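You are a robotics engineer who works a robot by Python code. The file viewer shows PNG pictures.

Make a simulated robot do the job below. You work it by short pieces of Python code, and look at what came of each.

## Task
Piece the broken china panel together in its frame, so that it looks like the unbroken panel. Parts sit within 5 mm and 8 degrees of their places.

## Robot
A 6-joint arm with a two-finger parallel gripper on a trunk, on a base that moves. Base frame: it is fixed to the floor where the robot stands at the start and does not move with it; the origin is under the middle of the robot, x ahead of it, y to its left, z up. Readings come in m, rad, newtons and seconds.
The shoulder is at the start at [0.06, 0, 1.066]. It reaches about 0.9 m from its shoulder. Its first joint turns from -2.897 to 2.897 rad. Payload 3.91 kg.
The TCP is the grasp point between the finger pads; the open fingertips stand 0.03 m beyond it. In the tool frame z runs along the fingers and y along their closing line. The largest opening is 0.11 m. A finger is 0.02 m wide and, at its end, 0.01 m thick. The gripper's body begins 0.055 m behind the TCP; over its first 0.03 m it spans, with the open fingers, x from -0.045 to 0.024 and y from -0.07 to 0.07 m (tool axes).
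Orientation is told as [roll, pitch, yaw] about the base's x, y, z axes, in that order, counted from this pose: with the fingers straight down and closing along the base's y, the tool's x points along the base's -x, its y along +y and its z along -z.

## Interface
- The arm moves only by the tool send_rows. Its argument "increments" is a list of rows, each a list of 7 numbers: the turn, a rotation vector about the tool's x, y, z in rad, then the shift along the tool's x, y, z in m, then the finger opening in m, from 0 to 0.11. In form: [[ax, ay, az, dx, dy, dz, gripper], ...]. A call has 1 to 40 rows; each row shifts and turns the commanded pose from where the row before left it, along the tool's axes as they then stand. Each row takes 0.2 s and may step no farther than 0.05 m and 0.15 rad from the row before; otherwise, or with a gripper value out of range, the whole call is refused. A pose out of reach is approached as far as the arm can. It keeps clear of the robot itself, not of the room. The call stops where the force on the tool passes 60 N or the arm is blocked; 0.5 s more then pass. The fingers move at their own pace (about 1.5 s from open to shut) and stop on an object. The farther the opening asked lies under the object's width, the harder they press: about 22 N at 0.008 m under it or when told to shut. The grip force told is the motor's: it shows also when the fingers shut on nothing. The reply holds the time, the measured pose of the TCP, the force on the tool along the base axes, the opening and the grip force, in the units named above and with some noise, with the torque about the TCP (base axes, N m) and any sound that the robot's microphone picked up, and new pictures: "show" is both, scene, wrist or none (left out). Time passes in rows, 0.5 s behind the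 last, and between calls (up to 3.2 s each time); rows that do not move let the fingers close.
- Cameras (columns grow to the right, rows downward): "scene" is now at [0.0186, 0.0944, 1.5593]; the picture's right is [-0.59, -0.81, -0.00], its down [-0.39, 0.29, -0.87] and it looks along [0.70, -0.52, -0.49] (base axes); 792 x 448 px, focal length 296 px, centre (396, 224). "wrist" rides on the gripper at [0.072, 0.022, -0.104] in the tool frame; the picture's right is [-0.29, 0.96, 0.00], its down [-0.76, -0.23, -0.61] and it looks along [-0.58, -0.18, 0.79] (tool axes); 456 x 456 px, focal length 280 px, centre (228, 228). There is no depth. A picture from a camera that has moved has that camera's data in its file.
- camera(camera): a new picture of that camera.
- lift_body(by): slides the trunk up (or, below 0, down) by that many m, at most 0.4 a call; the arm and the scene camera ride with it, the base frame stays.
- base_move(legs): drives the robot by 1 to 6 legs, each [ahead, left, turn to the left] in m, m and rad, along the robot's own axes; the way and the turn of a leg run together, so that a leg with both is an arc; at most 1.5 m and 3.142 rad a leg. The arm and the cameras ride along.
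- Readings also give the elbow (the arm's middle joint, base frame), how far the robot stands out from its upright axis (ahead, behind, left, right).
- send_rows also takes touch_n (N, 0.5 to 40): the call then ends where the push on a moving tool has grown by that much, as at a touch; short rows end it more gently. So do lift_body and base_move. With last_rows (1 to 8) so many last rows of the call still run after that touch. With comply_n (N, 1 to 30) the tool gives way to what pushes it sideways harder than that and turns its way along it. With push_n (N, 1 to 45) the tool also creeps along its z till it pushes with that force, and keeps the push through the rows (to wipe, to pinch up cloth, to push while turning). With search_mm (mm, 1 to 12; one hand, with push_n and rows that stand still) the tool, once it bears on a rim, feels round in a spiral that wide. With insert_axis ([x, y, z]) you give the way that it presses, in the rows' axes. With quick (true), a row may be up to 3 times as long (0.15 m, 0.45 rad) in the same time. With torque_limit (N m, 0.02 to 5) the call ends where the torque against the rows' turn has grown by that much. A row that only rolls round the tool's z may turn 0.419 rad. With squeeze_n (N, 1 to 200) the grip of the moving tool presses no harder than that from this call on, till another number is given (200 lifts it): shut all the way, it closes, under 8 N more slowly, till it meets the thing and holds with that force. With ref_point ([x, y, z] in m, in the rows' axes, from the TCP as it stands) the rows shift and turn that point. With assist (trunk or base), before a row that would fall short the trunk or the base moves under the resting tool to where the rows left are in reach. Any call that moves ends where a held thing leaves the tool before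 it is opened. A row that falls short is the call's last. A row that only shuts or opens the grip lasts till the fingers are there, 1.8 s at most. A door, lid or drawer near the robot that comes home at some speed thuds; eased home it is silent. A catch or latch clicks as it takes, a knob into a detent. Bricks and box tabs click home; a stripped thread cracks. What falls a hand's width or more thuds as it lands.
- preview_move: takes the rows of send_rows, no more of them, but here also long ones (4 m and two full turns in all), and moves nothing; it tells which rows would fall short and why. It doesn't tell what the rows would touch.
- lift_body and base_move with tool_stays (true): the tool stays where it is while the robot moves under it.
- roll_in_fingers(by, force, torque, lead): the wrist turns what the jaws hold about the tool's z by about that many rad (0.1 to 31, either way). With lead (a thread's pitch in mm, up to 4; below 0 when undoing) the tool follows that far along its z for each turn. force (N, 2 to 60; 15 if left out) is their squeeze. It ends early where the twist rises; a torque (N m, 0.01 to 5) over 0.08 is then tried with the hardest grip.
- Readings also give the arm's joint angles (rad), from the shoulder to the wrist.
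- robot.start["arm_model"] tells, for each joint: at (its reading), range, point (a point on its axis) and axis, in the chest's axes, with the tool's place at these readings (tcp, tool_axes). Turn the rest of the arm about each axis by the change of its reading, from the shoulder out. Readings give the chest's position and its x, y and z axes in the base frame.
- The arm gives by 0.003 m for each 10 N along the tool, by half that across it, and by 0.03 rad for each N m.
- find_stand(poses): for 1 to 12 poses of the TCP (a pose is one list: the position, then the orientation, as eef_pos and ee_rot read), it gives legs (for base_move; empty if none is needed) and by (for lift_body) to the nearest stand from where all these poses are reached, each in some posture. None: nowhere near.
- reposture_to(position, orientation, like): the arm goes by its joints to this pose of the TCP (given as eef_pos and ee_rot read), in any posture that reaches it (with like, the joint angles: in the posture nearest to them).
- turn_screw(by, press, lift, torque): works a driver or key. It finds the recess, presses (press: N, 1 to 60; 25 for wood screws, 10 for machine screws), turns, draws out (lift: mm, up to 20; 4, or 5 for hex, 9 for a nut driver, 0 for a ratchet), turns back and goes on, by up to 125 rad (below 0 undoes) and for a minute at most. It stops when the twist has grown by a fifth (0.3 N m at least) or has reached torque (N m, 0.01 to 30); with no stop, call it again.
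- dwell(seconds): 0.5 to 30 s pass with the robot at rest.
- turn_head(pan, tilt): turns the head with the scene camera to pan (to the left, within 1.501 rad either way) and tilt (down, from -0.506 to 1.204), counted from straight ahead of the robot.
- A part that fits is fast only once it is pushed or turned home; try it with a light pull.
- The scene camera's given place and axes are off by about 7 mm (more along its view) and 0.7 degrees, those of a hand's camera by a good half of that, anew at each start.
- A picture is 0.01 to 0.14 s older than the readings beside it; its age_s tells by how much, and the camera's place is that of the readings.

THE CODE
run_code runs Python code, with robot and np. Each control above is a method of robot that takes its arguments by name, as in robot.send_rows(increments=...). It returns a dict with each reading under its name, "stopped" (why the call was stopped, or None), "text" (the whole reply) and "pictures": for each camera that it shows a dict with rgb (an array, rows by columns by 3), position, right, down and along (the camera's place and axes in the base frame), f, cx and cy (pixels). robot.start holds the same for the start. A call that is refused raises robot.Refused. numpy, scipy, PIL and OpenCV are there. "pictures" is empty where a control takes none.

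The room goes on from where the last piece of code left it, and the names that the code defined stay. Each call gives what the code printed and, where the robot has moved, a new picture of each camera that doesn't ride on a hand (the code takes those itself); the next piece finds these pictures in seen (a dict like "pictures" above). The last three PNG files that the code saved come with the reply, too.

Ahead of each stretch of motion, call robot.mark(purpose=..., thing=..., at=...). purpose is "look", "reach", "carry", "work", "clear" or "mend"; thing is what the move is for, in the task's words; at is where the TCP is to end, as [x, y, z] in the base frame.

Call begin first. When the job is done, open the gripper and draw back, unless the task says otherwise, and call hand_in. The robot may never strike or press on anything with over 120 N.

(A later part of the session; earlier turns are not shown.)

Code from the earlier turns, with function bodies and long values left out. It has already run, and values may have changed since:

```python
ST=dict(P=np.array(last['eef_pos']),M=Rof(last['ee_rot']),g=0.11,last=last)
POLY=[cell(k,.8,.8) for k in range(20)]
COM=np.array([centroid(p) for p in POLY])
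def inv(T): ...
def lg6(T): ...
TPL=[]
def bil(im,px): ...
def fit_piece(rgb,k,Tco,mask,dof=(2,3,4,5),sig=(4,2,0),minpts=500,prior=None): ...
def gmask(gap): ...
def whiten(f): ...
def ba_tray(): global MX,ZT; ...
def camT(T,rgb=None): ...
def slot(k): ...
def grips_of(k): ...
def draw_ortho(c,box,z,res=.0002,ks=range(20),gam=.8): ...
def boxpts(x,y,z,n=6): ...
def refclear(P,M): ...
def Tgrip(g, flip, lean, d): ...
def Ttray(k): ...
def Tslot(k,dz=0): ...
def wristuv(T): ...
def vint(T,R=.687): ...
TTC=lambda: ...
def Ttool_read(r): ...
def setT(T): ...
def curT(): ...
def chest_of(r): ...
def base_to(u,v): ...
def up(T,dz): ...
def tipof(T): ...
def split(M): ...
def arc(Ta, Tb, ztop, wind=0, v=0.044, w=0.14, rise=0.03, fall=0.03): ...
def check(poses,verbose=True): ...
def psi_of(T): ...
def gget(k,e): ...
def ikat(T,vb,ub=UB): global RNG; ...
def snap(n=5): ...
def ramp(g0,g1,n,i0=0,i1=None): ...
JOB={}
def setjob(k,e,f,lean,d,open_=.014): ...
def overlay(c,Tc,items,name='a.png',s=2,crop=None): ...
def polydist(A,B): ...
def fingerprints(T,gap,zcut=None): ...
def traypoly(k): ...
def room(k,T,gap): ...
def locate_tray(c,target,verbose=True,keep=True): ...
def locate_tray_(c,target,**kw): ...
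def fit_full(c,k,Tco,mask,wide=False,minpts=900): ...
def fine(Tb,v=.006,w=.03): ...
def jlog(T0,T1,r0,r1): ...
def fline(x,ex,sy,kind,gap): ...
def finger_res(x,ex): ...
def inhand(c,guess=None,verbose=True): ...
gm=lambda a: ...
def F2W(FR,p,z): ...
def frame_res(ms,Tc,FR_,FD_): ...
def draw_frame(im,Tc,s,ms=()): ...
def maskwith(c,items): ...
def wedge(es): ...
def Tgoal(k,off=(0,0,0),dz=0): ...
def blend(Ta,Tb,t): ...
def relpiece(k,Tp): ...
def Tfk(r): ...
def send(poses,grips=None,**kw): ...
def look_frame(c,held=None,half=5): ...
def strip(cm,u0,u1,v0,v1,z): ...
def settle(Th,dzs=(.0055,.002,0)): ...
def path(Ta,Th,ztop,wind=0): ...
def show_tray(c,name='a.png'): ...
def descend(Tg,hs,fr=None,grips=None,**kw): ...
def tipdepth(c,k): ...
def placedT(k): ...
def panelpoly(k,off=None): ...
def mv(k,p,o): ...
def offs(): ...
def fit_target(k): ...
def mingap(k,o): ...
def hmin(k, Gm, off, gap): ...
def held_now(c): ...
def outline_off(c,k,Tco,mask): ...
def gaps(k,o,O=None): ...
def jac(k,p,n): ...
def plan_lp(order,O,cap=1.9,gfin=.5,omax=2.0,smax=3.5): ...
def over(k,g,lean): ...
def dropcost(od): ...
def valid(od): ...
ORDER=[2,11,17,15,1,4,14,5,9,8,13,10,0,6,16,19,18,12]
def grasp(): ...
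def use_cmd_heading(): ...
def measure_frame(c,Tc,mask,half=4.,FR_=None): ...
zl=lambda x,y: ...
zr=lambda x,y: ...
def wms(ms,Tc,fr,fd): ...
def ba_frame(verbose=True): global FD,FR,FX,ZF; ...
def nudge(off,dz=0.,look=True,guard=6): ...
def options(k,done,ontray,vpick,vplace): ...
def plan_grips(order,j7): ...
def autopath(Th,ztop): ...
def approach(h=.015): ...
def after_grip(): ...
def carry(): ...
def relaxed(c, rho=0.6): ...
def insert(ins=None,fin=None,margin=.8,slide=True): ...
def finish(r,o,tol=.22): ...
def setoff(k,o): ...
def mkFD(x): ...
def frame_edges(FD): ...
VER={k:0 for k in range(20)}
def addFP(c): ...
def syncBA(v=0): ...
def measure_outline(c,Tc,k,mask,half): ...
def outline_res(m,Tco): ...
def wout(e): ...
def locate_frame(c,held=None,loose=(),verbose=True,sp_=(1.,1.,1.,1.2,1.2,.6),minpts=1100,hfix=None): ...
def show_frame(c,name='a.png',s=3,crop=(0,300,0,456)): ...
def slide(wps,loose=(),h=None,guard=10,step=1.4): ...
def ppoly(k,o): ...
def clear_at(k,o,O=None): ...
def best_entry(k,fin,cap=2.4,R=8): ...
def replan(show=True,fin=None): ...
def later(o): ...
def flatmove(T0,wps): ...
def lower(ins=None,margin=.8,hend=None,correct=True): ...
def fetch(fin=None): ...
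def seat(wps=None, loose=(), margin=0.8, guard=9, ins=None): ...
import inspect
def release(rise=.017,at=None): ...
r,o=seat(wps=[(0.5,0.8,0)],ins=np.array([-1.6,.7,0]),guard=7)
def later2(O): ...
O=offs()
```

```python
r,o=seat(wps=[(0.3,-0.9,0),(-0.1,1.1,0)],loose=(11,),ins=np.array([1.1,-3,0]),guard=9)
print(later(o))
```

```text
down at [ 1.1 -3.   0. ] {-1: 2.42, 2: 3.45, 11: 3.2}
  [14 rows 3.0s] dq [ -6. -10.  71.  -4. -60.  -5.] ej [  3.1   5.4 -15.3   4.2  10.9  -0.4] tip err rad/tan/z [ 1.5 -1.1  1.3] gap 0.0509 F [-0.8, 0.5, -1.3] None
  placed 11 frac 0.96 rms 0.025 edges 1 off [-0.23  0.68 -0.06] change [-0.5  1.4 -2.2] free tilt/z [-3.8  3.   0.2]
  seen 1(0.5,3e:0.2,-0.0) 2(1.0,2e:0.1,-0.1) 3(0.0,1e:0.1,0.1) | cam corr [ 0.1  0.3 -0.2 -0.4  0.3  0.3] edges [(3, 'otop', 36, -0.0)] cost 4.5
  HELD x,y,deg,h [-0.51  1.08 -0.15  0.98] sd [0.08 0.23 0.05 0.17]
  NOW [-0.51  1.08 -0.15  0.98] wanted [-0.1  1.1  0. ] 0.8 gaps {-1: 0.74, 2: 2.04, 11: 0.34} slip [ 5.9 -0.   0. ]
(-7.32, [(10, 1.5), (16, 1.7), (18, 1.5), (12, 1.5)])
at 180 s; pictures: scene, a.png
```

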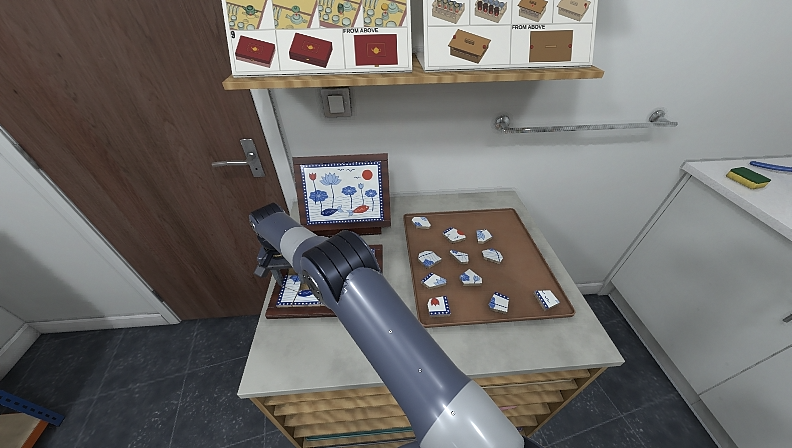

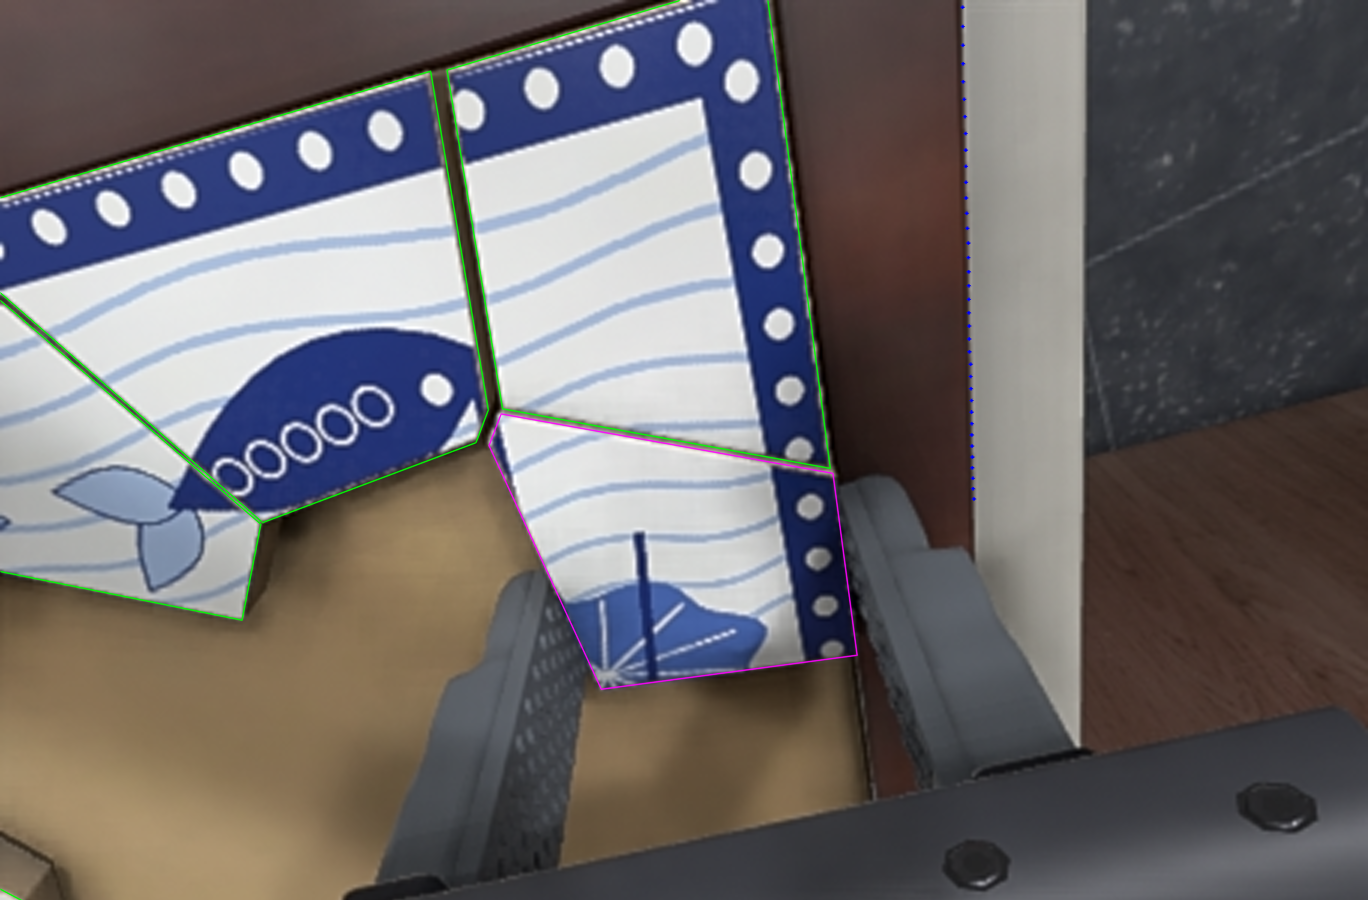

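```python
release();addFP(ST['c'])
fetch()
```

```text
[4 rows 1.4s] dq [ -3. -29.  12.  -4.  16.   1.] ej [  3.2   4.2 -13.7   4.2  11.5   1.5] tip err rad/tan/z [ 1.  -1.1  1.6] gap 0.0579 F [-0.8, 0.3, -0.9] None
  placed 14 frac 1.00 rms 0.038 edges 2 off [-0.44  1.34 -0.49] change [ 0.1  0.3 -5.9] free tilt/z [12.7 -6.   0.9]
  seen 1(0.7,3e:0.1,-0.0) 2(1.0,2e:0.1,0.0) 3(0.0,3e:0.2,0.0) 4(0.0,1e:-0.0,-0.0) 11(1.0,2e:0.0,0.0) | cam corr [ 0.2  0.3  0.  -0.7  0.2 -0. ] edges [(3, 'otop', 37, -0.0)] cost 5.9
PLACED 14 [-0.44  1.34 -0.49] moved in the drop [ 0.08  0.26 -0.34] gaps {2: 1.9, 11: 0.1, -1: 0.6}
PIECE 5 {'e': 1.0, 'f': -1.0, 'lean': -3.0, 'd': 0.0053, 'ja': -1.03, 'jb': 0.19, 'room': 26.4}
rows 18 ikerr 0.0000 j4min 0.31 j6 1.19..1.44 j7 -1.03..0.63 refclear 0.106 wristz 1.11
  [18 rows 4.2s] dq [  825.    83.  -148.    42.    35. -1671.] ej [ 0.1 -1.3  1.9  1.9 -1.5 -0.7] tip err rad/tan/z [0.  0.4 0.3] gap 0.069 F [-0.1, -1.2, 0.2] None
  target moved [-0.2 -0.1  7.8] rms 0.070 tool vs wanted [-0.7 -2.3 -5.1  3.2 -2.   1.5] room [(26.6, 9, 'rim', 121.1), (46.0, 6, 'rim', 87.5)]
  [8 rows 2.4s] dq [ -6.  27.   1.  -4. -27.  11.] ej [ 1.2 -6.3  8.3  2.2 -2.2  2.9] tip err rad/tan/z [-0.7 -0.3  1.6] gap 0.0579 F [0.0, 0.1, 1.6] None
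piece not found in the grip
STOP: grip
at 188 s; pictures: scene, a.png
```

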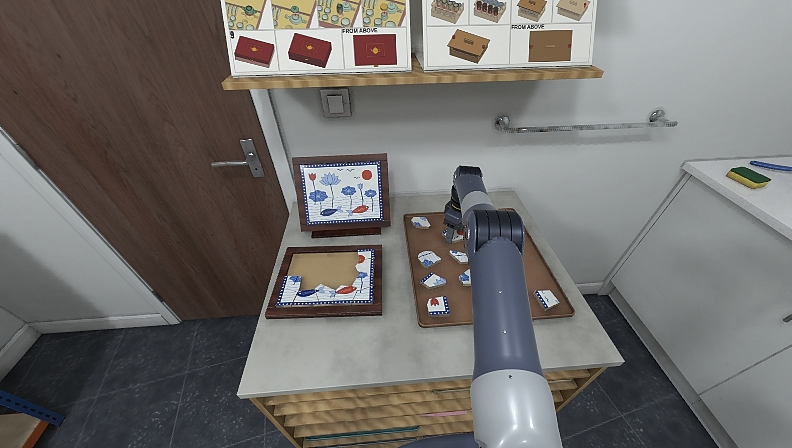

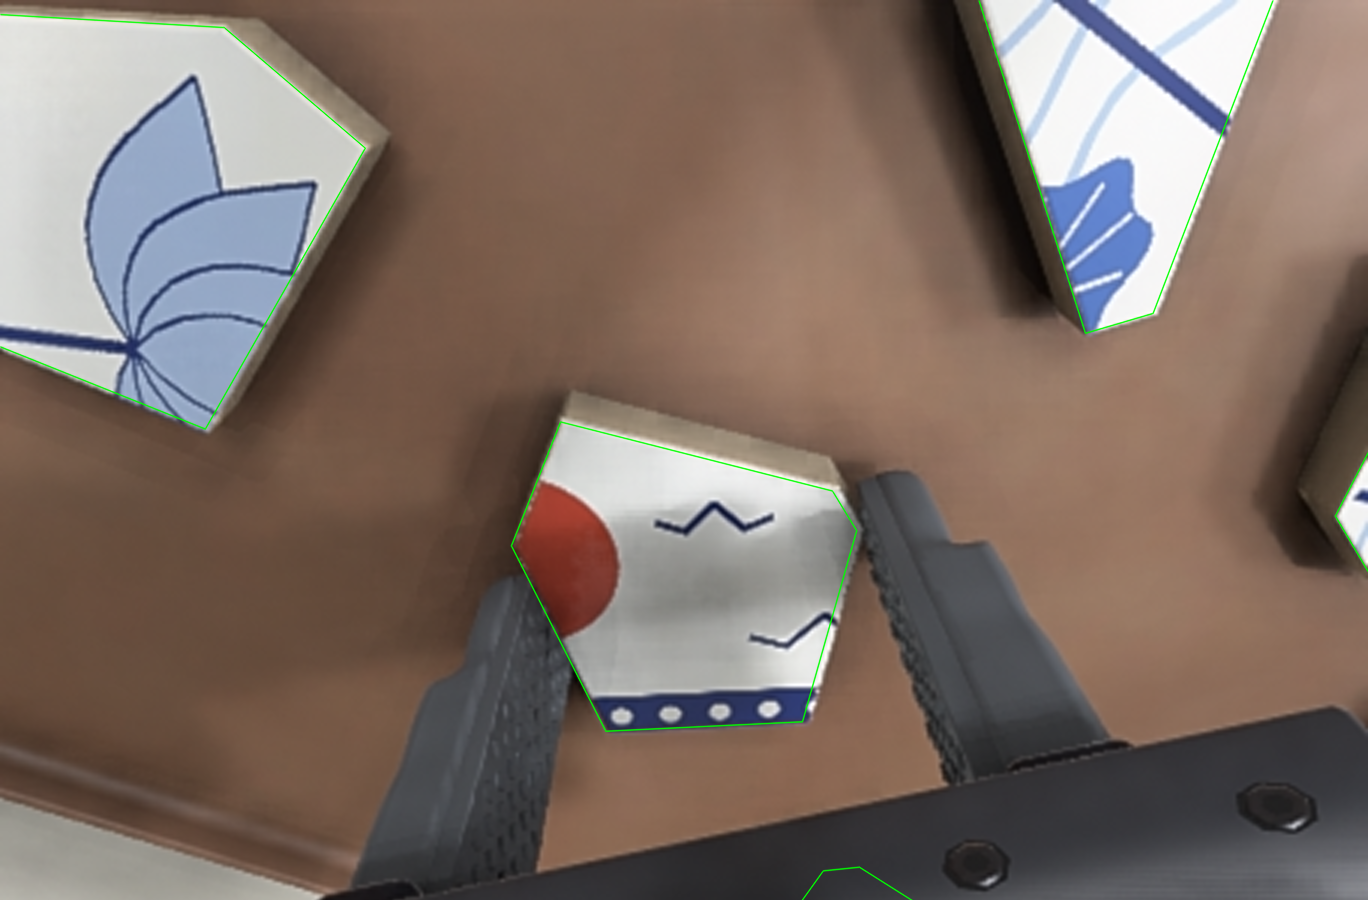

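```python
c=ST['c'];Tco=inv(c['Tc'])@Ttray(5);m=maskwith(c,[])
f=fit_full(c,5,Tco,m);print(f and (f['rms'],f['frac'],lg6(inv(Tco)@f['T'])), c['r']['grip_force'],JOB['g']['w'])
```

```text
(np.float64(0.08329641361792717), np.float64(0.9811872146118722), array([ 0.    ,  0.    ,  8.1922, -0.5165, -0.056 ,  0.    ])) 10.7 57.698416417214375
at 188 s; pictures: none, as the robot has not moved
```

```python
SRC_FP=inspect.getsource(fit_piece)
src=SRC_FP.replace("x_,y_=p[:,0]*30,p[:,1]*30;Js=[];rs=[]","x_,y_=p[:,0]*30,p[:,1]*30;Js=[];rs=[];x_=x_-x_.mean();y_=y_-y_.mean();dg=4 if (n>1500 and sg==0) else 2;PB=np.array([x_**a*y_**b_ for a in range(dg+1) for b_ in range(dg+1-a)]).T")
src=src.replace("B=np.c_[t,np.ones(n),x_,y_,x_*x_,x_*y_,y_*y_,t*x_,t*y_]","B=np.c_[t[:,None]*PB,np.ones(n),x_,y_]").replace("1e-6*np.eye(9)","1e-4*np.eye(B.shape[1])")
exec(src)
f=fit_full(c,5,Tco,m);print(f and (f['rms'],f['frac'],lg6(inv(Tco)@f['T']),len(TPL[5][0])))
ok=after_grip();JOB['cg']=ST['c'];show_tray(ST['c'])
if ok: carry()
```

```text
(np.float64(0.03699851056212438), np.float64(0.9824657534246576), array([ 5.1071,  2.0979, -5.0709, -0.8422, -0.1676,  0.2183]), 5475)
  gripped: moved [-0.6  0.5 -5.2] rms 0.037 tips [4.21 4.35 3.18 3.31] vs plan [-2.  -1.5  7.9  0.5  0.3 -1.1] width 57.7 gap 57.9 force 10.7
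rows 15 ikerr 0.0000 j4min 0.34 j6 1.20..1.41 j7 -1.02..0.20 refclear 0.097 wristz 1.11
  [15 rows 3.4s] dq [-561. -200.  346.  -58. -172. 1225.] ej [ 1.  -2.1  0.8  0.5 -2.6 -1.6] tip err rad/tan/z [ 0.7 -0.6  1.1] gap 0.0579 F [0.5, -0.7, -1.7] None
  seen 3(1.0,5e:-0.1,-0.2) 4(0.6,1e:0.2,-0.1) 17(0.3,1e:-0.1,0.2) | cam corr [ 0.1  0.1 -0.2 -0.4 -0.1  0.3] edges [(0, 'otop', 47, 0.0), (1, 'otop', 59, -0.0)] cost 6.8
  HELD x,y,deg,h [-2.67  0.52 -0.   15.23] sd [0.16 0.2  0.05 0.2 ]
  slip [ 3.39  0.   -0.17]
  plan: down at [-0.85  1.13  0.  ] room 2.44 home [ 1.08  0.14 -0.  ] {-1: 1.46, 3: 1.29, 4: 0.33} later (-6.83, [(10, 1.5), (16, 1.8), (18, 1.5), (12, 1.7)])
at 191 s; pictures: scene, a.png, b.png
```

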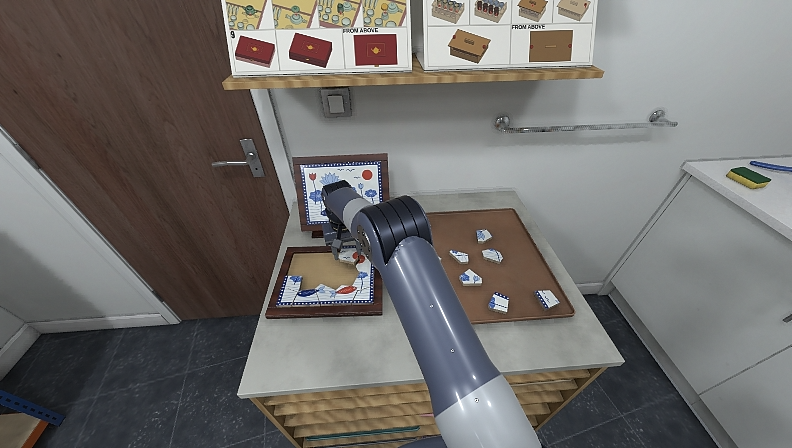

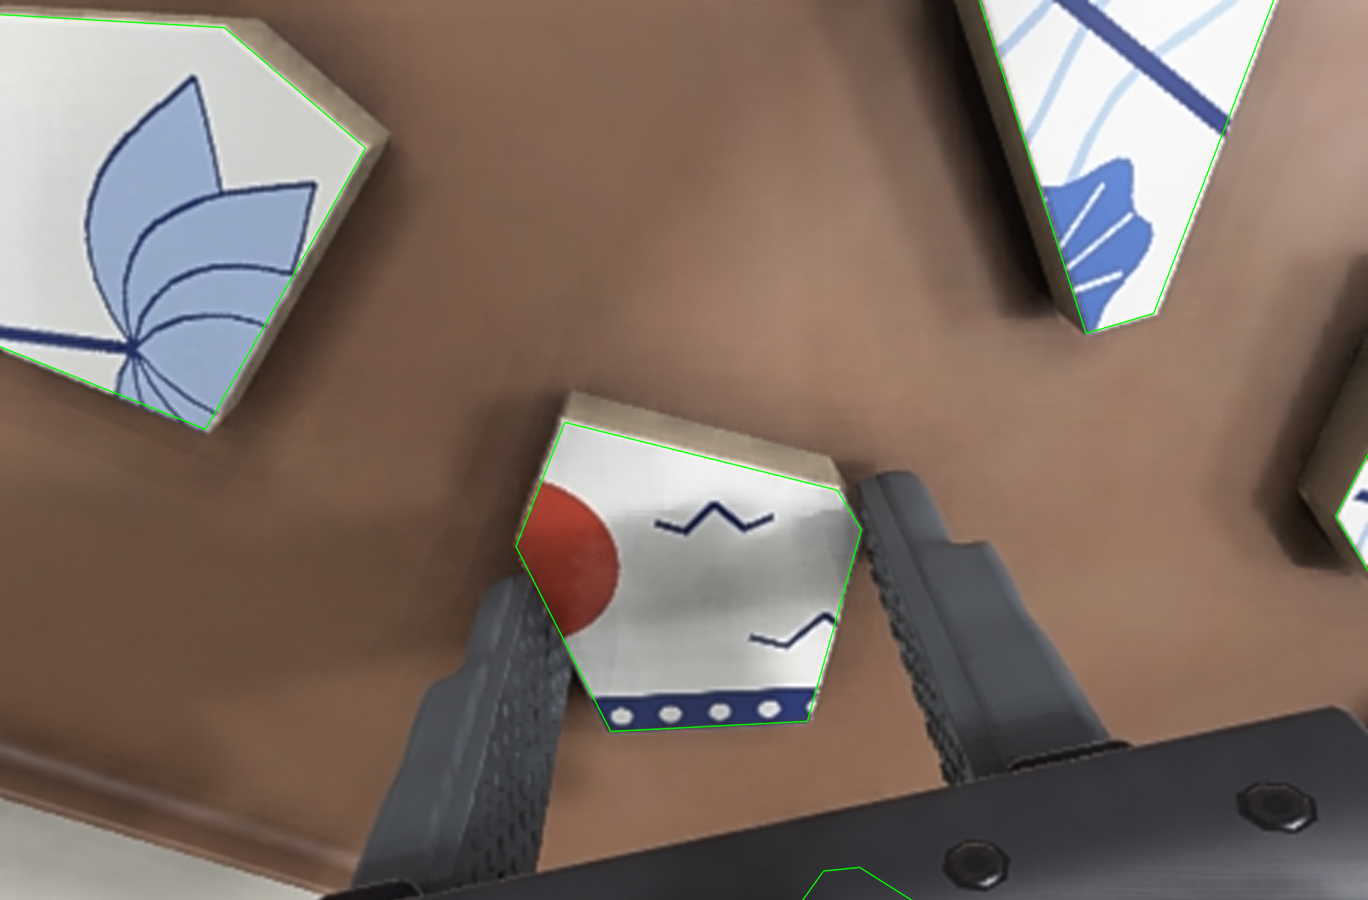

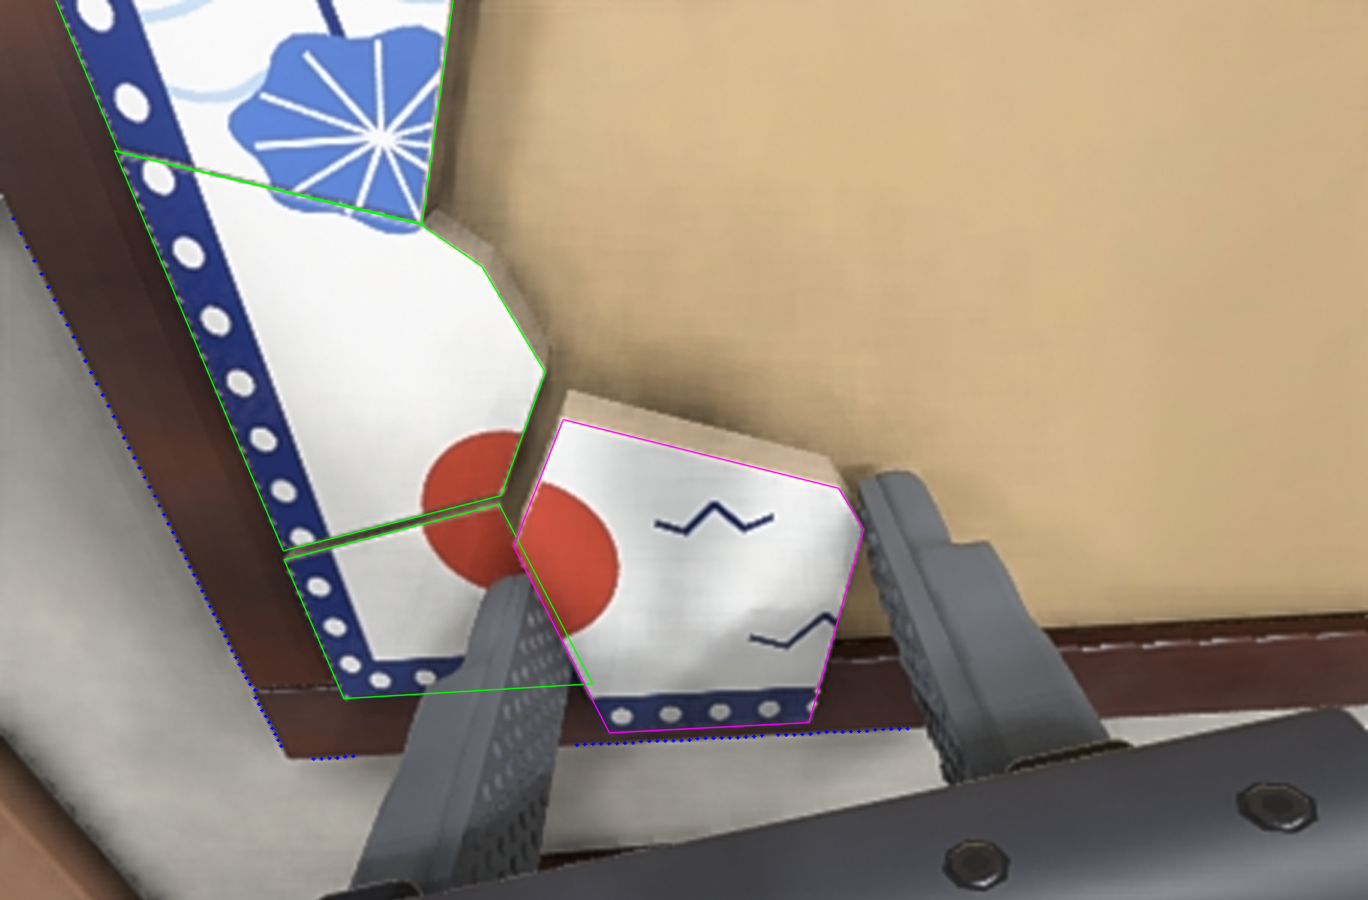

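```python
r,o=seat(wps=[(1.15,0.2,0)],ins=np.array([-2.3,1.0,0]),loose=(4,),guard=8)
finish(r,o)
```

```text
down at [-2.3  1.   0. ] {-1: 2.32, 3: 3.87, 4: 3.82}
  [11 rows 2.5s] dq [  5.  12.  11.  -0. -19.  -4.] ej [ 0.4 -3.2  3.4  0.3 -2.   0.9] tip err rad/tan/z [-0.1 -0.2  1. ] gap 0.0579 F [0.5, 1.4, 0.4] None
  placed 4 frac 0.46 rms 0.024 edges 1 off [ 1.43  0.85 -0.52] change [ 0.4 -0.   0.2] free tilt/z [-0.1  0.2 -0.1]
  seen 3(1.0,4e:-0.1,-0.1) 17(0.3,1e:-0.1,0.1) | cam corr [ 0.   0.2 -0.4 -0.2 -0.3  0.5] edges [(0, 'otop', 46, 0.0), (1, 'otop', 57, -0.0)] cost 6.0
  HELD x,y,deg,h [0.61 0.84 0.06 5.57] sd [0.16 0.2  0.05 0.2 ]
  NOW [0.61 0.84 0.06 5.57] wanted [1.15 0.2  0.  ] 5.2 gaps {-1: 2.13, 3: 1.31, 4: 1.37} slip [ 3.1  0.  -0.2]
  later now (-6.6, [(10, 1.3), (18, 1.4)]) | planned (-6.84, [(10, 1.5), (16, 1.7), (18, 1.5), (12, 1.5)])
  NOT RELEASED
at 194 s; pictures: scene, a.png
```

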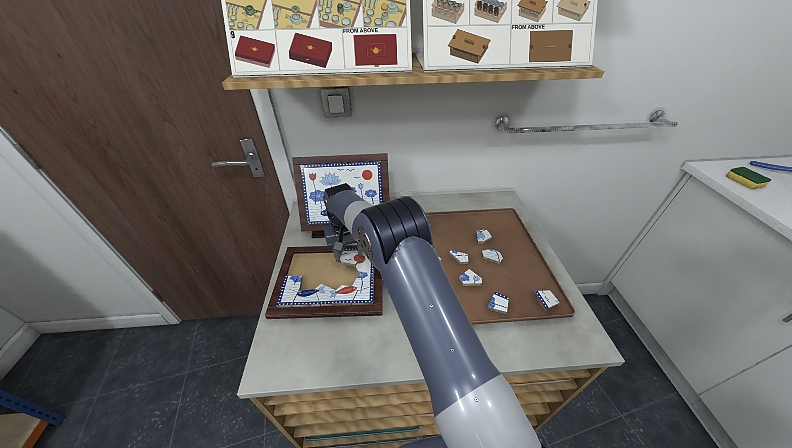

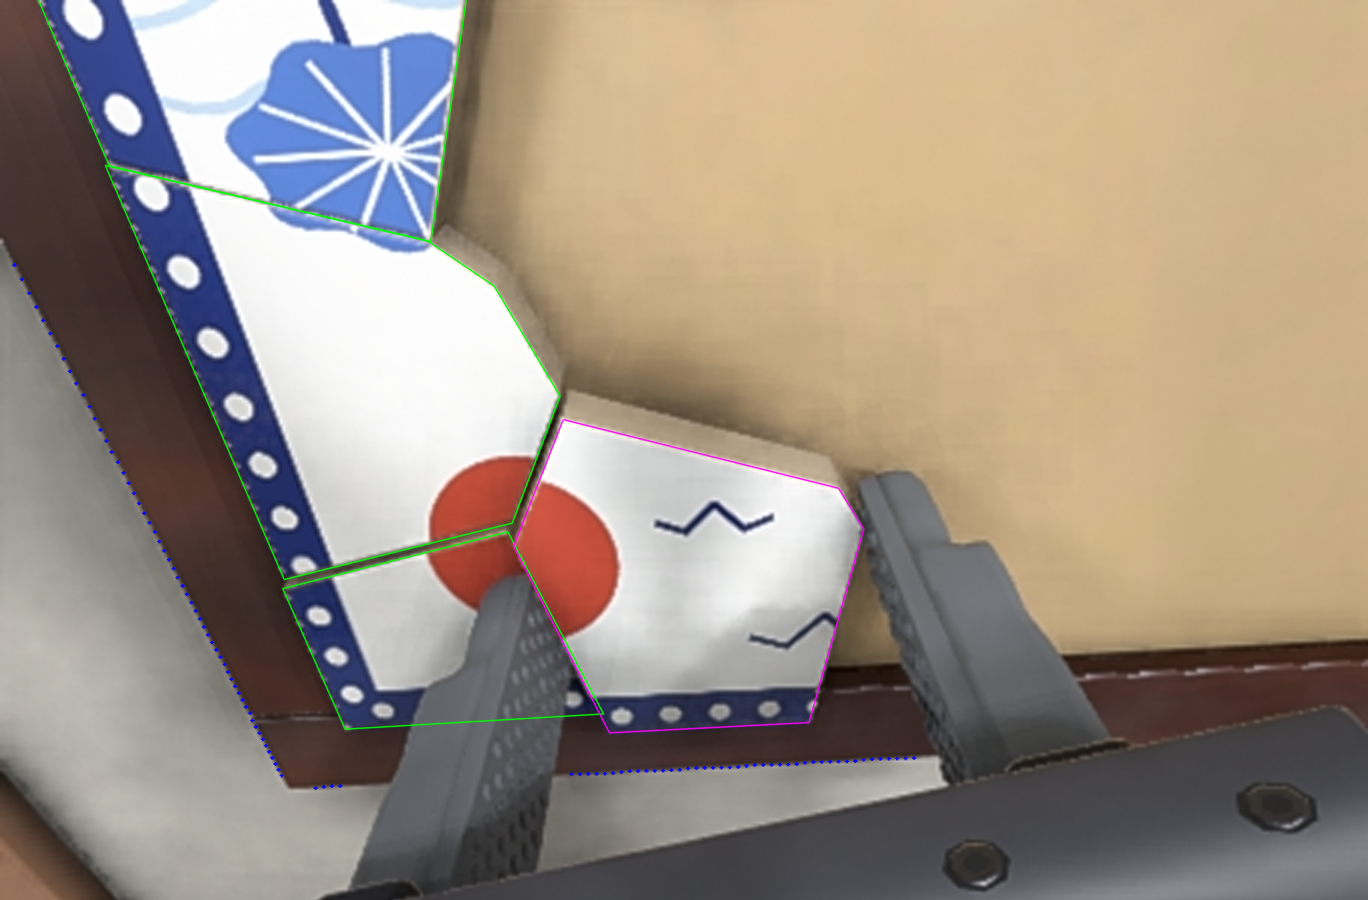

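```python
release(at=np.array([1.5,0.15,0,5.4]));addFP(ST['c'])
print(later2(offs()))
```

```text
[6 rows 2.2s] dq [  1. -20.  -9.  -0.  31.  -4.] ej [-1.3  4.3 -9.7 -2.   7.6  4. ] tip err rad/tan/z [0.9 0.4 0.2] gap 0.0646 F [-1.4, -0.2, -0.2] None
  placed 4 frac 0.63 rms 0.026 edges 2 off [-0.05  0.82  0.23] change [-1.5 -0.1 13. ] free tilt/z [ 9.6 -2.2  0.5]
  placed 5 frac 1.00 rms 0.030 edges 5 off [0.55 0.33 0.23] change [-1.   0.1  4. ] free tilt/z [6.8 5.3 0.4]
  seen 3(1.0,5e:0.0,-0.0) 17(0.3,1e:-0.0,0.1) | cam corr [ 0.2  0.2 -0.2 -0.9  0.2  0.6] edges [(0, 'otop', 49, -0.0), (1, 'otop', 66, -0.1)] cost 13.9
PLACED 5 [0.55 0.33 0.23] moved in the drop [-0.95  0.18  0.23] gaps {-1: 1.5, 4: 0.3, 3: 1.7}
(-6.78, [(9, [0.4, 0.7], 2.0), (8, [-1.0, 1.8], 2.0), (13, [0.5, -0.2], 2.0), (10, [-0.1, 1.2], 1.4), (0, [0.5, 1.7], 2.0), (6, [1.1, 2.1], 2.0), (16, [-0.7, -0.4], 2.0), (19, [1.2, 0.1], 2.0), (18, [0.1, -0.0], 1.4), (12, [0.3, 0.6], 1.9)])
at 196 s; pictures: scene, a.png
```

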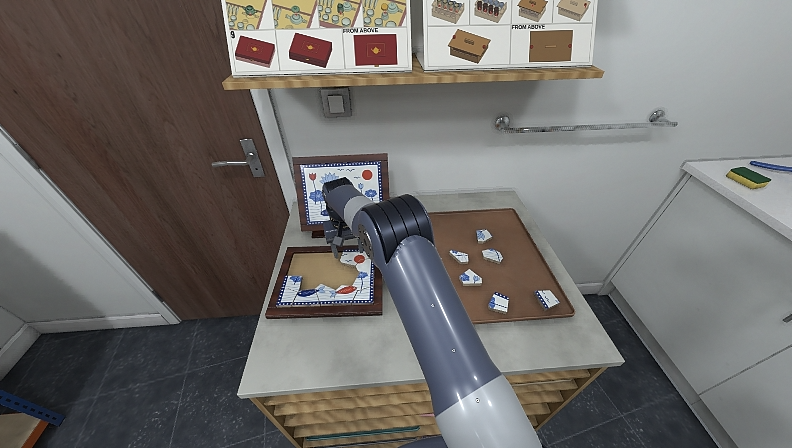

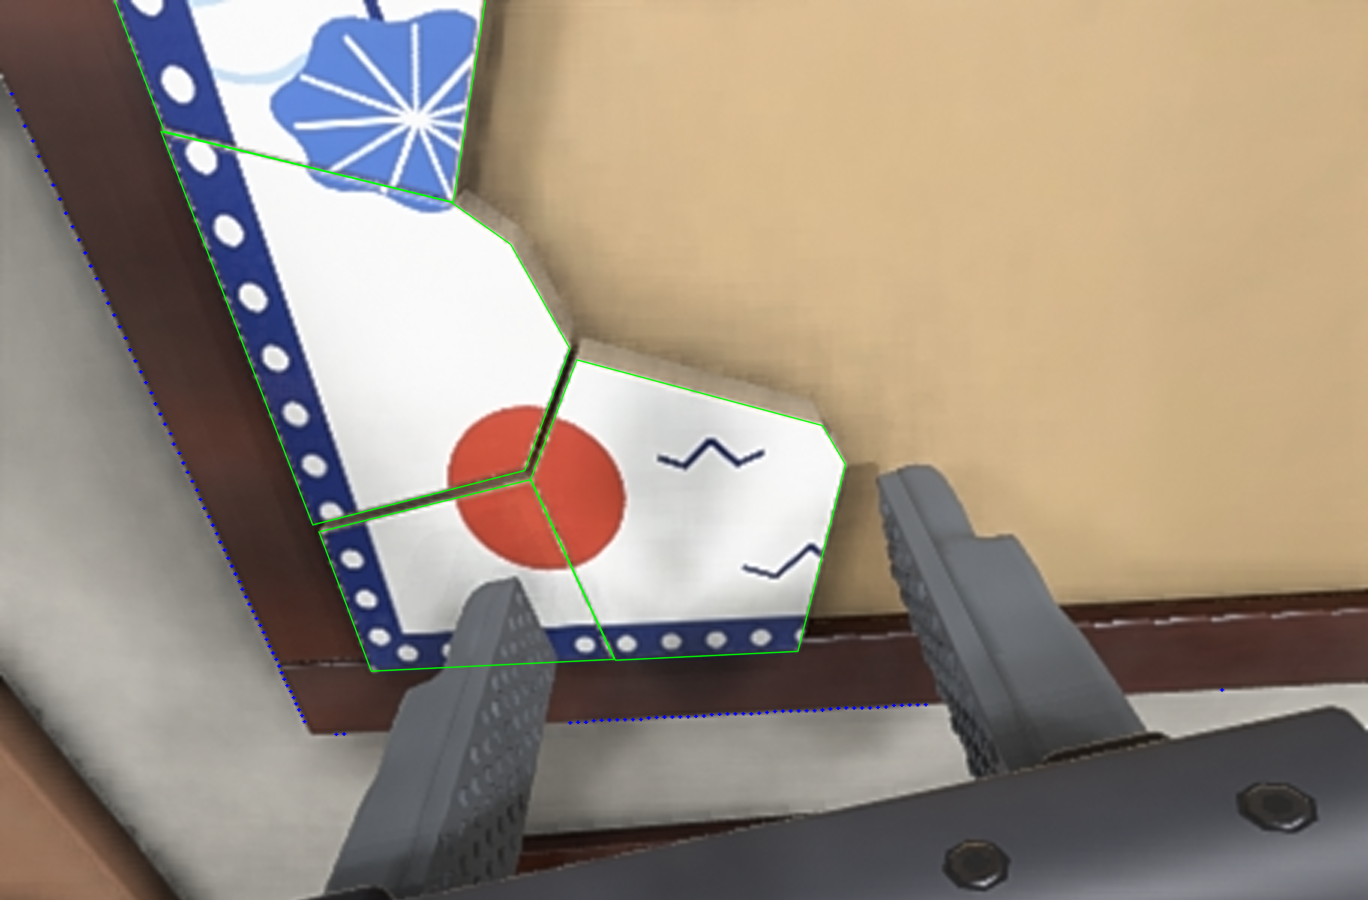

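```python
VER[4]+=1;fetch()
```

```text
PIECE 9 {'e': 3.0, 'f': -1.0, 'lean': -0.0, 'd': 0.0049, 'ja': -1.3, 'jb': 0.89, 'room': 19.5}
rows 14 ikerr 0.0000 j4min 0.69 j6 1.09..1.22 j7 -1.30..0.19 refclear 0.119 wristz 1.11
  [14 rows 3.1s] dq [  571.  -130.   305.    13.  -124. -1507.] ej [-2.1 -3.4  4.3 -2.9  2.3  6.4] tip err rad/tan/z [-1.6  0.6  0.8] gap 0.0496 F [0.5, -0.4, 0.1] None
  target moved [0.  0.2 6.8] rms 0.033 tool vs wanted [-1.2  2.7 -3.9  2.6 -0.6 -0.2] room [(19.5, 13, 'rim', 135.2), (48.0, 10, 'rim', 161.4)]
  [8 rows 2.6s] dq [ -2.  36.  -1.   6. -40.   0.] ej [-0.3 -1.  -2.9  1.4  6.1 -2. ] tip err rad/tan/z [0.1 0.5 1.4] gap 0.0391 F [0.1, 0.5, 2.3] None
  gripped: moved [-0.2 -0.6 -7.2] rms 0.034 tips [4.56 4.59 4.49 4.52] vs plan [-0.7 -3.3  3.3  0.5  0.1 -0.4] width 39.3 gap 39.1 force 10.3
rows 18 ikerr 0.0000 j4min 0.99 j6 1.05..1.12 j7 -1.30..0.91 refclear 0.174 wristz 1.11
  [18 rows 4.1s] dq [-635.  -61.   46.   -7.   13. 2206.] ej [ 0.   2.  -8.6  4.9 10.5 -4.9] tip err rad/tan/z [0.7 1.  1.3] gap 0.0391 F [0.1, 0.5, 0.6] None
  seen 1(0.8,3e:-0.4,0.0) 3(0.0,1e:0.0,0.0) 5(0.0,2e:-0.0,-0.1) 7(1.0,2e:0.0,0.1) 15(1.0,4e:-0.0,0.1) 17(0.5,1e:0.2,-0.2) | cam corr [ 0.5  0.3  0.1 -0.6 -0.3  0.4] edges [(1, 'otop', 49, -0.0), (2, 'otop', 35, -0.0)] cost 5.7
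  HELD x,y,deg,h [-11.    -2.04  -0.15  16.71] sd [0.15 0.07 0.05 0.15]
  slip [3.59 0.01 0.03]
  plan: down at [-6.85 -2.19  0.  ] room 2.41 home [ 0.5   0.82 -0.  ] {3: 0.19, 17: 0.7, 15: 0.36} later (-6.54, [(10, 1.5), (16, 1.9), (18, 1.5), (12, 1.6)])
at 206 s; pictures: scene, a.png, b.png
```

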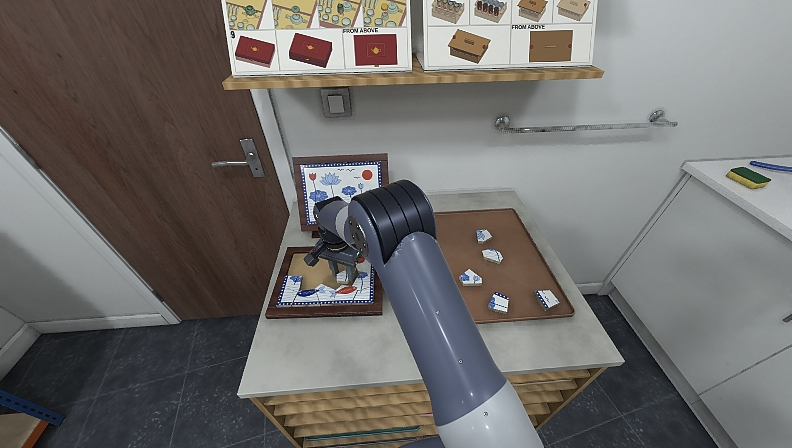

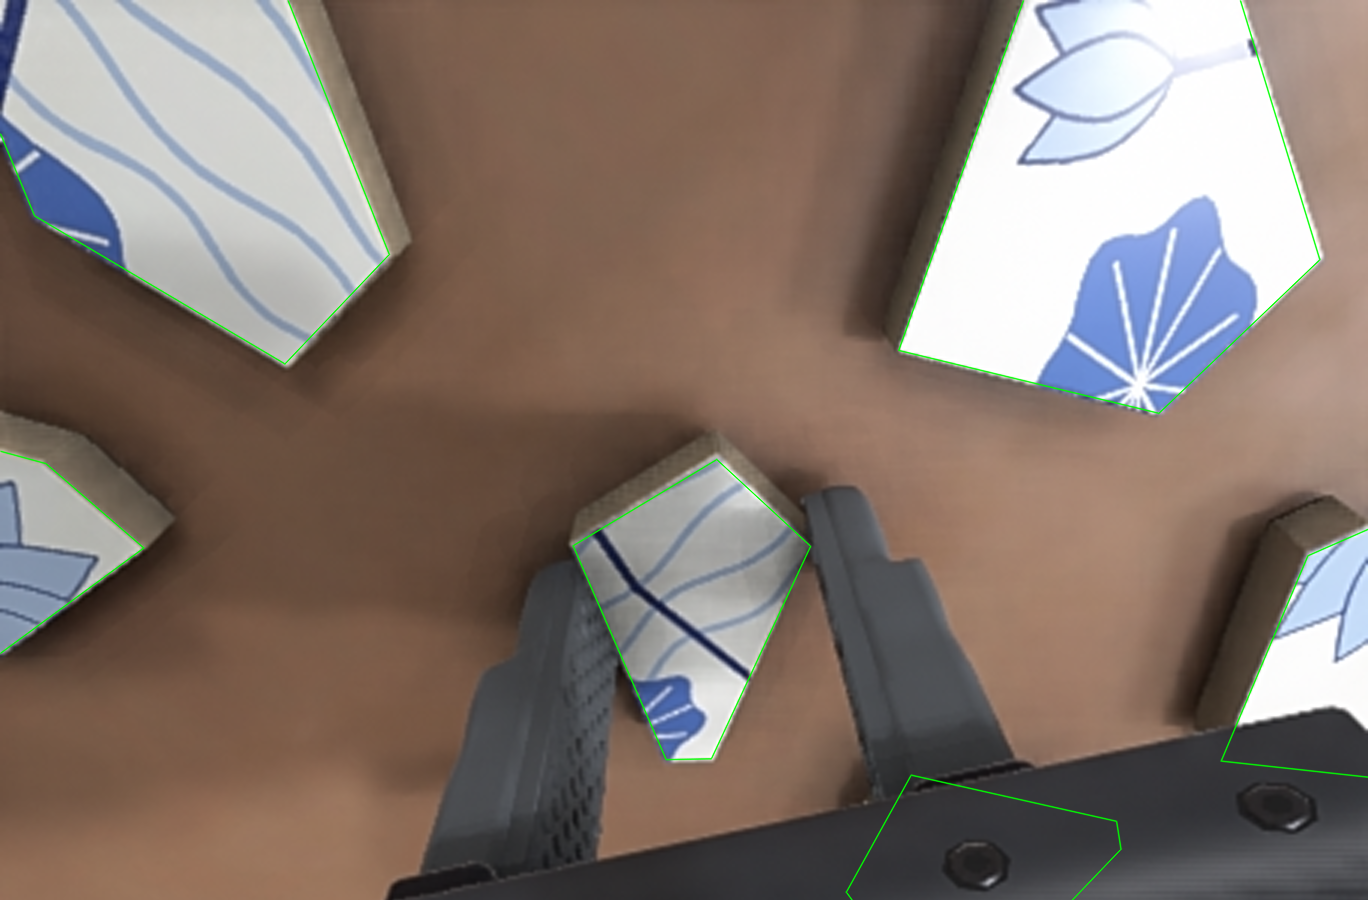

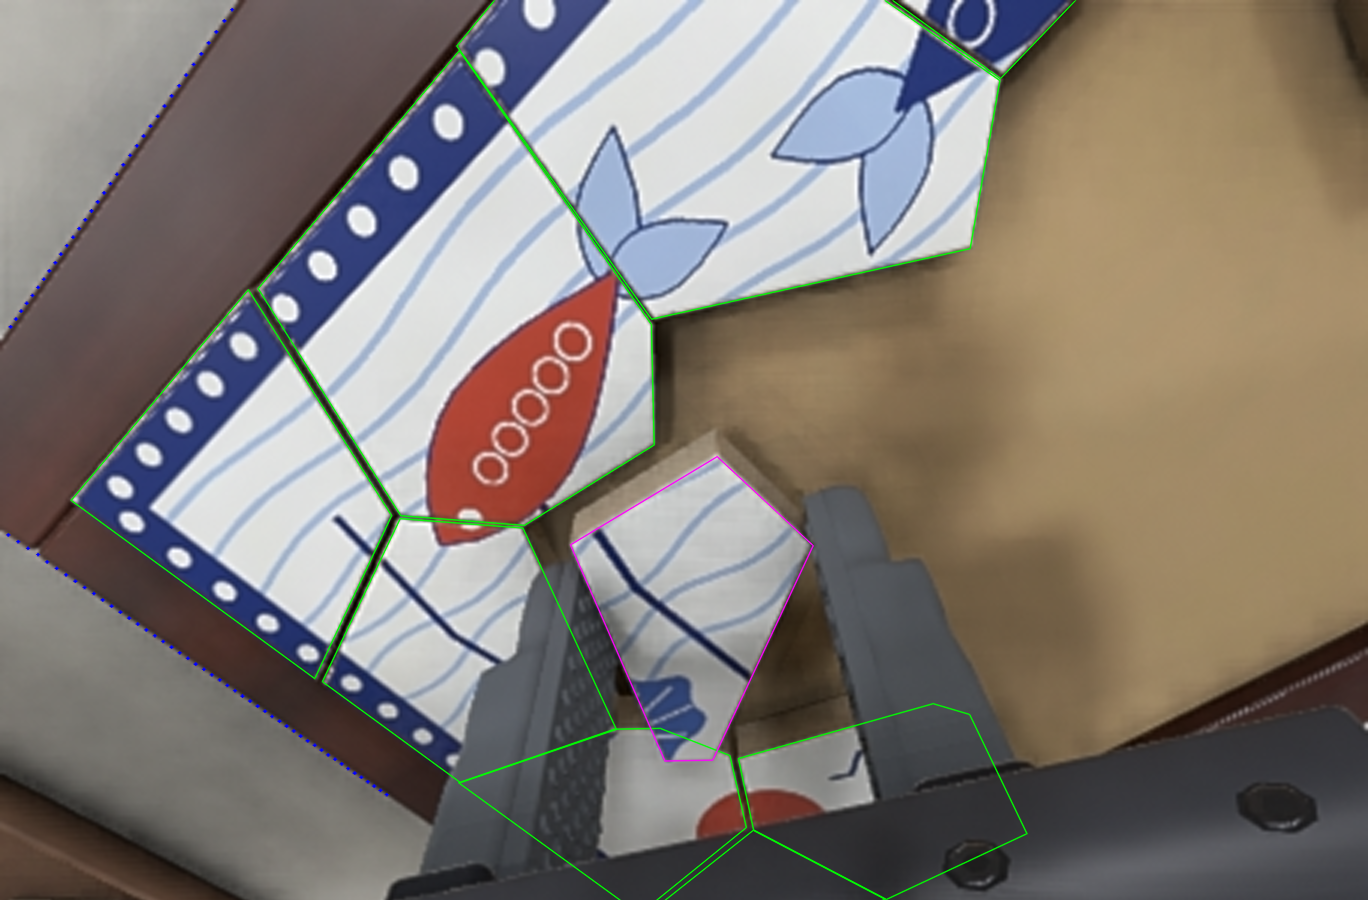

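```python
print(clear_at(9,[-11,-2.04,-.15]),clear_at(9,[-9,-2.4,0]))
r,o=seat(wps=[(0.55,0.85,0)],ins=np.array([-9,-2.4,0]),guard=8)
print(later(o))
```

```text
{3: 5.16, 15: 1.76} {3: 3.58, 15: 2.38}
  down at [-9.  -2.4  0. ] {3: 3.58, 15: 2.38}
  [16 rows 3.7s] dq [ 15.  -2.  50.  -5. -52.  -8.] ej [ -3.2   2.4 -10.3  -1.1  11.8   3.6] tip err rad/tan/z [1.1 1.6 1.5] gap 0.0391 F [-1.1, -0.7, 0.8] stopped in row 16: the force on the tool changed by as much 
  placed 17 frac 0.32 rms 0.033 edges 1 off [ 1.23  1.11 -0.06] change [ 0.8  0.5 -0.9] free tilt/z [-0.1 -0.1 -0. ]
  seen 1(0.7,3e:-0.2,0.0) 3(0.0,2e:-0.0,-0.0) 5(0.0,1e:0.0,-0.1) 7(1.0,2e:-0.0,-0.0) 15(1.0,3e:-0.1,0.0) | cam corr [ 0.5  0.1 -0.1 -0.6 -0.2  0.4] edges [(1, 'otop', 46, 0.0), (2, 'otop', 32, 0.0)] cost 7.0
  HELD x,y,deg,h [0.32 0.92 0.12 5.98] sd [0.15 0.06 0.05 0.14]
  NOW [0.32 0.92 0.12 5.98] wanted [0.55 0.85 0.  ] 5.4 gaps {3: 0.39, 17: 1.65, 15: 0.28} slip [3.7 0.  0. ]
(-6.51, [(10, 1.5), (18, 1.5)])
at 209 s; pictures: scene, a.png
```

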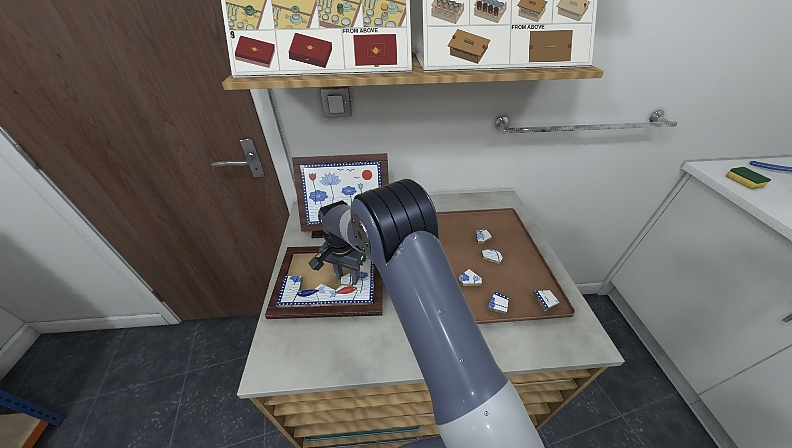

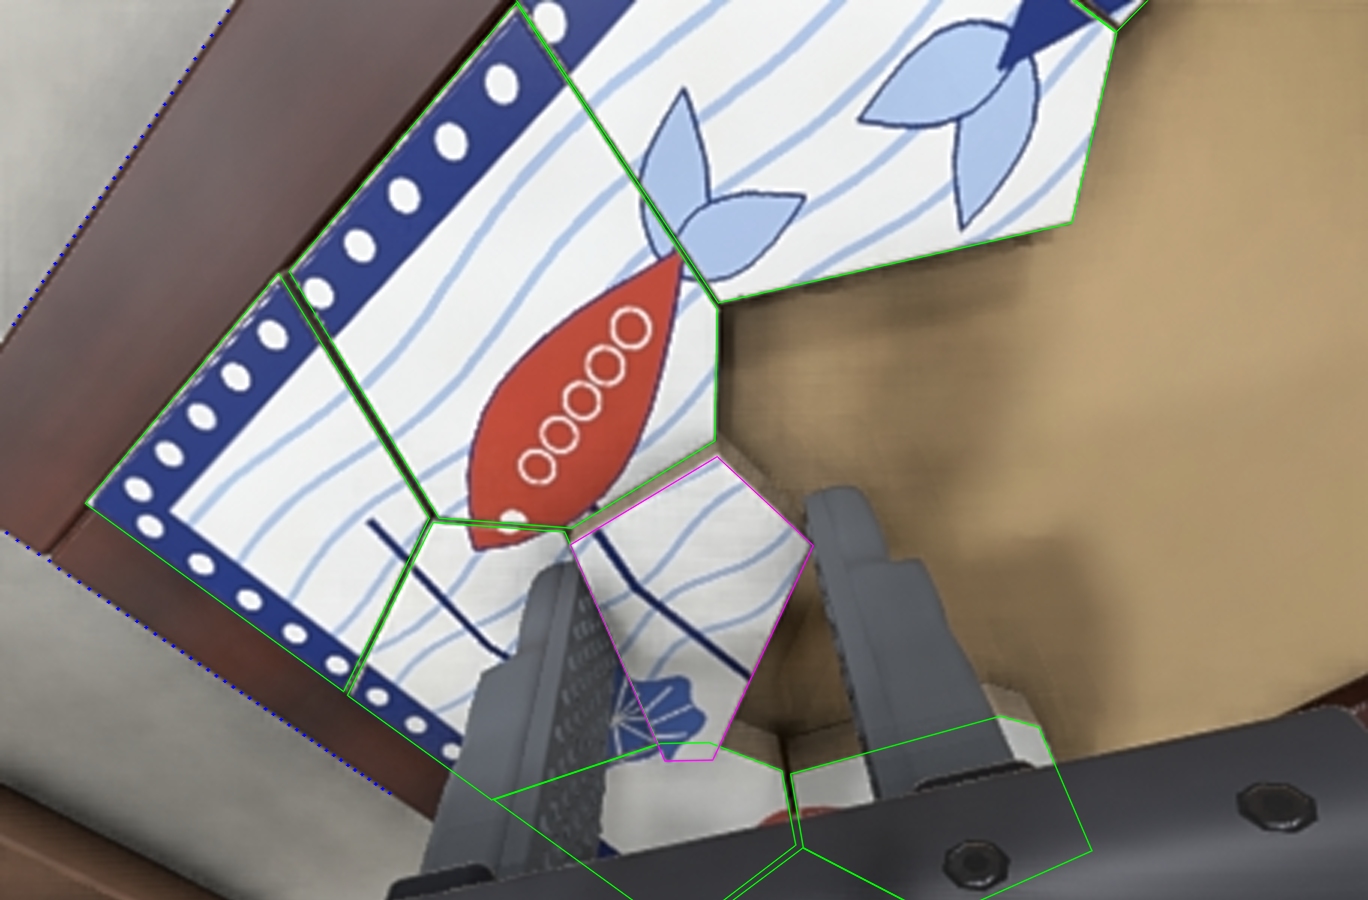

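```python
VER[17]+=1
release();addFP(ST['c'])
print(later2(offs()))
```

```text
[4 rows 1.4s] dq [  3. -31.   7.   1.  19.  -4.] ej [ -1.3   4.7 -16.4  -1.2  17.5   3.8] tip err rad/tan/z [1.8 0.5 1.9] gap 0.0459 F [-0.1, 0.8, 0.3] None
  placed 9 frac 1.00 rms 0.032 edges 4 off [-0.33  0.9  -0.3 ] change [-0.7 -0.  -7.4] free tilt/z [-35.1  27.7  -2.6]
  seen 1(0.7,3e:-0.0,-0.1) 3(0.6,3e:0.0,-0.3) 5(0.0,2e:0.0,-0.1) 7(1.0,2e:0.0,0.0) 15(1.0,4e:-0.0,0.0) 17(0.4,2e:0.0,0.1) | cam corr [ 0.4  0.5 -0.2 -0.7 -0.1  0.6] edges [(1, 'otop', 50, 0.0), (2, 'otop', 44, -0.0)] cost 8.9
PLACED 9 [-0.33  0.9  -0.3 ] moved in the drop [-0.66 -0.02 -0.42] gaps {3: 1.1, 17: 2.4, 15: 0.2}
(-6.03, [(8, [-1.1, 1.7], 2.0), (13, [0.4, 0.5], 2.0), (10, [-0.3, 1.3], 1.2), (0, [0.6, 1.7], 2.0), (6, [1.1, 2.2], 2.0), (16, [-0.8, -0.5], 2.0), (19, [1.2, 0.1], 2.0), (18, [0.1, -0.1], 1.4), (12, [0.3, 0.6], 1.9)])
at 211 s; pictures: scene, a.png
```

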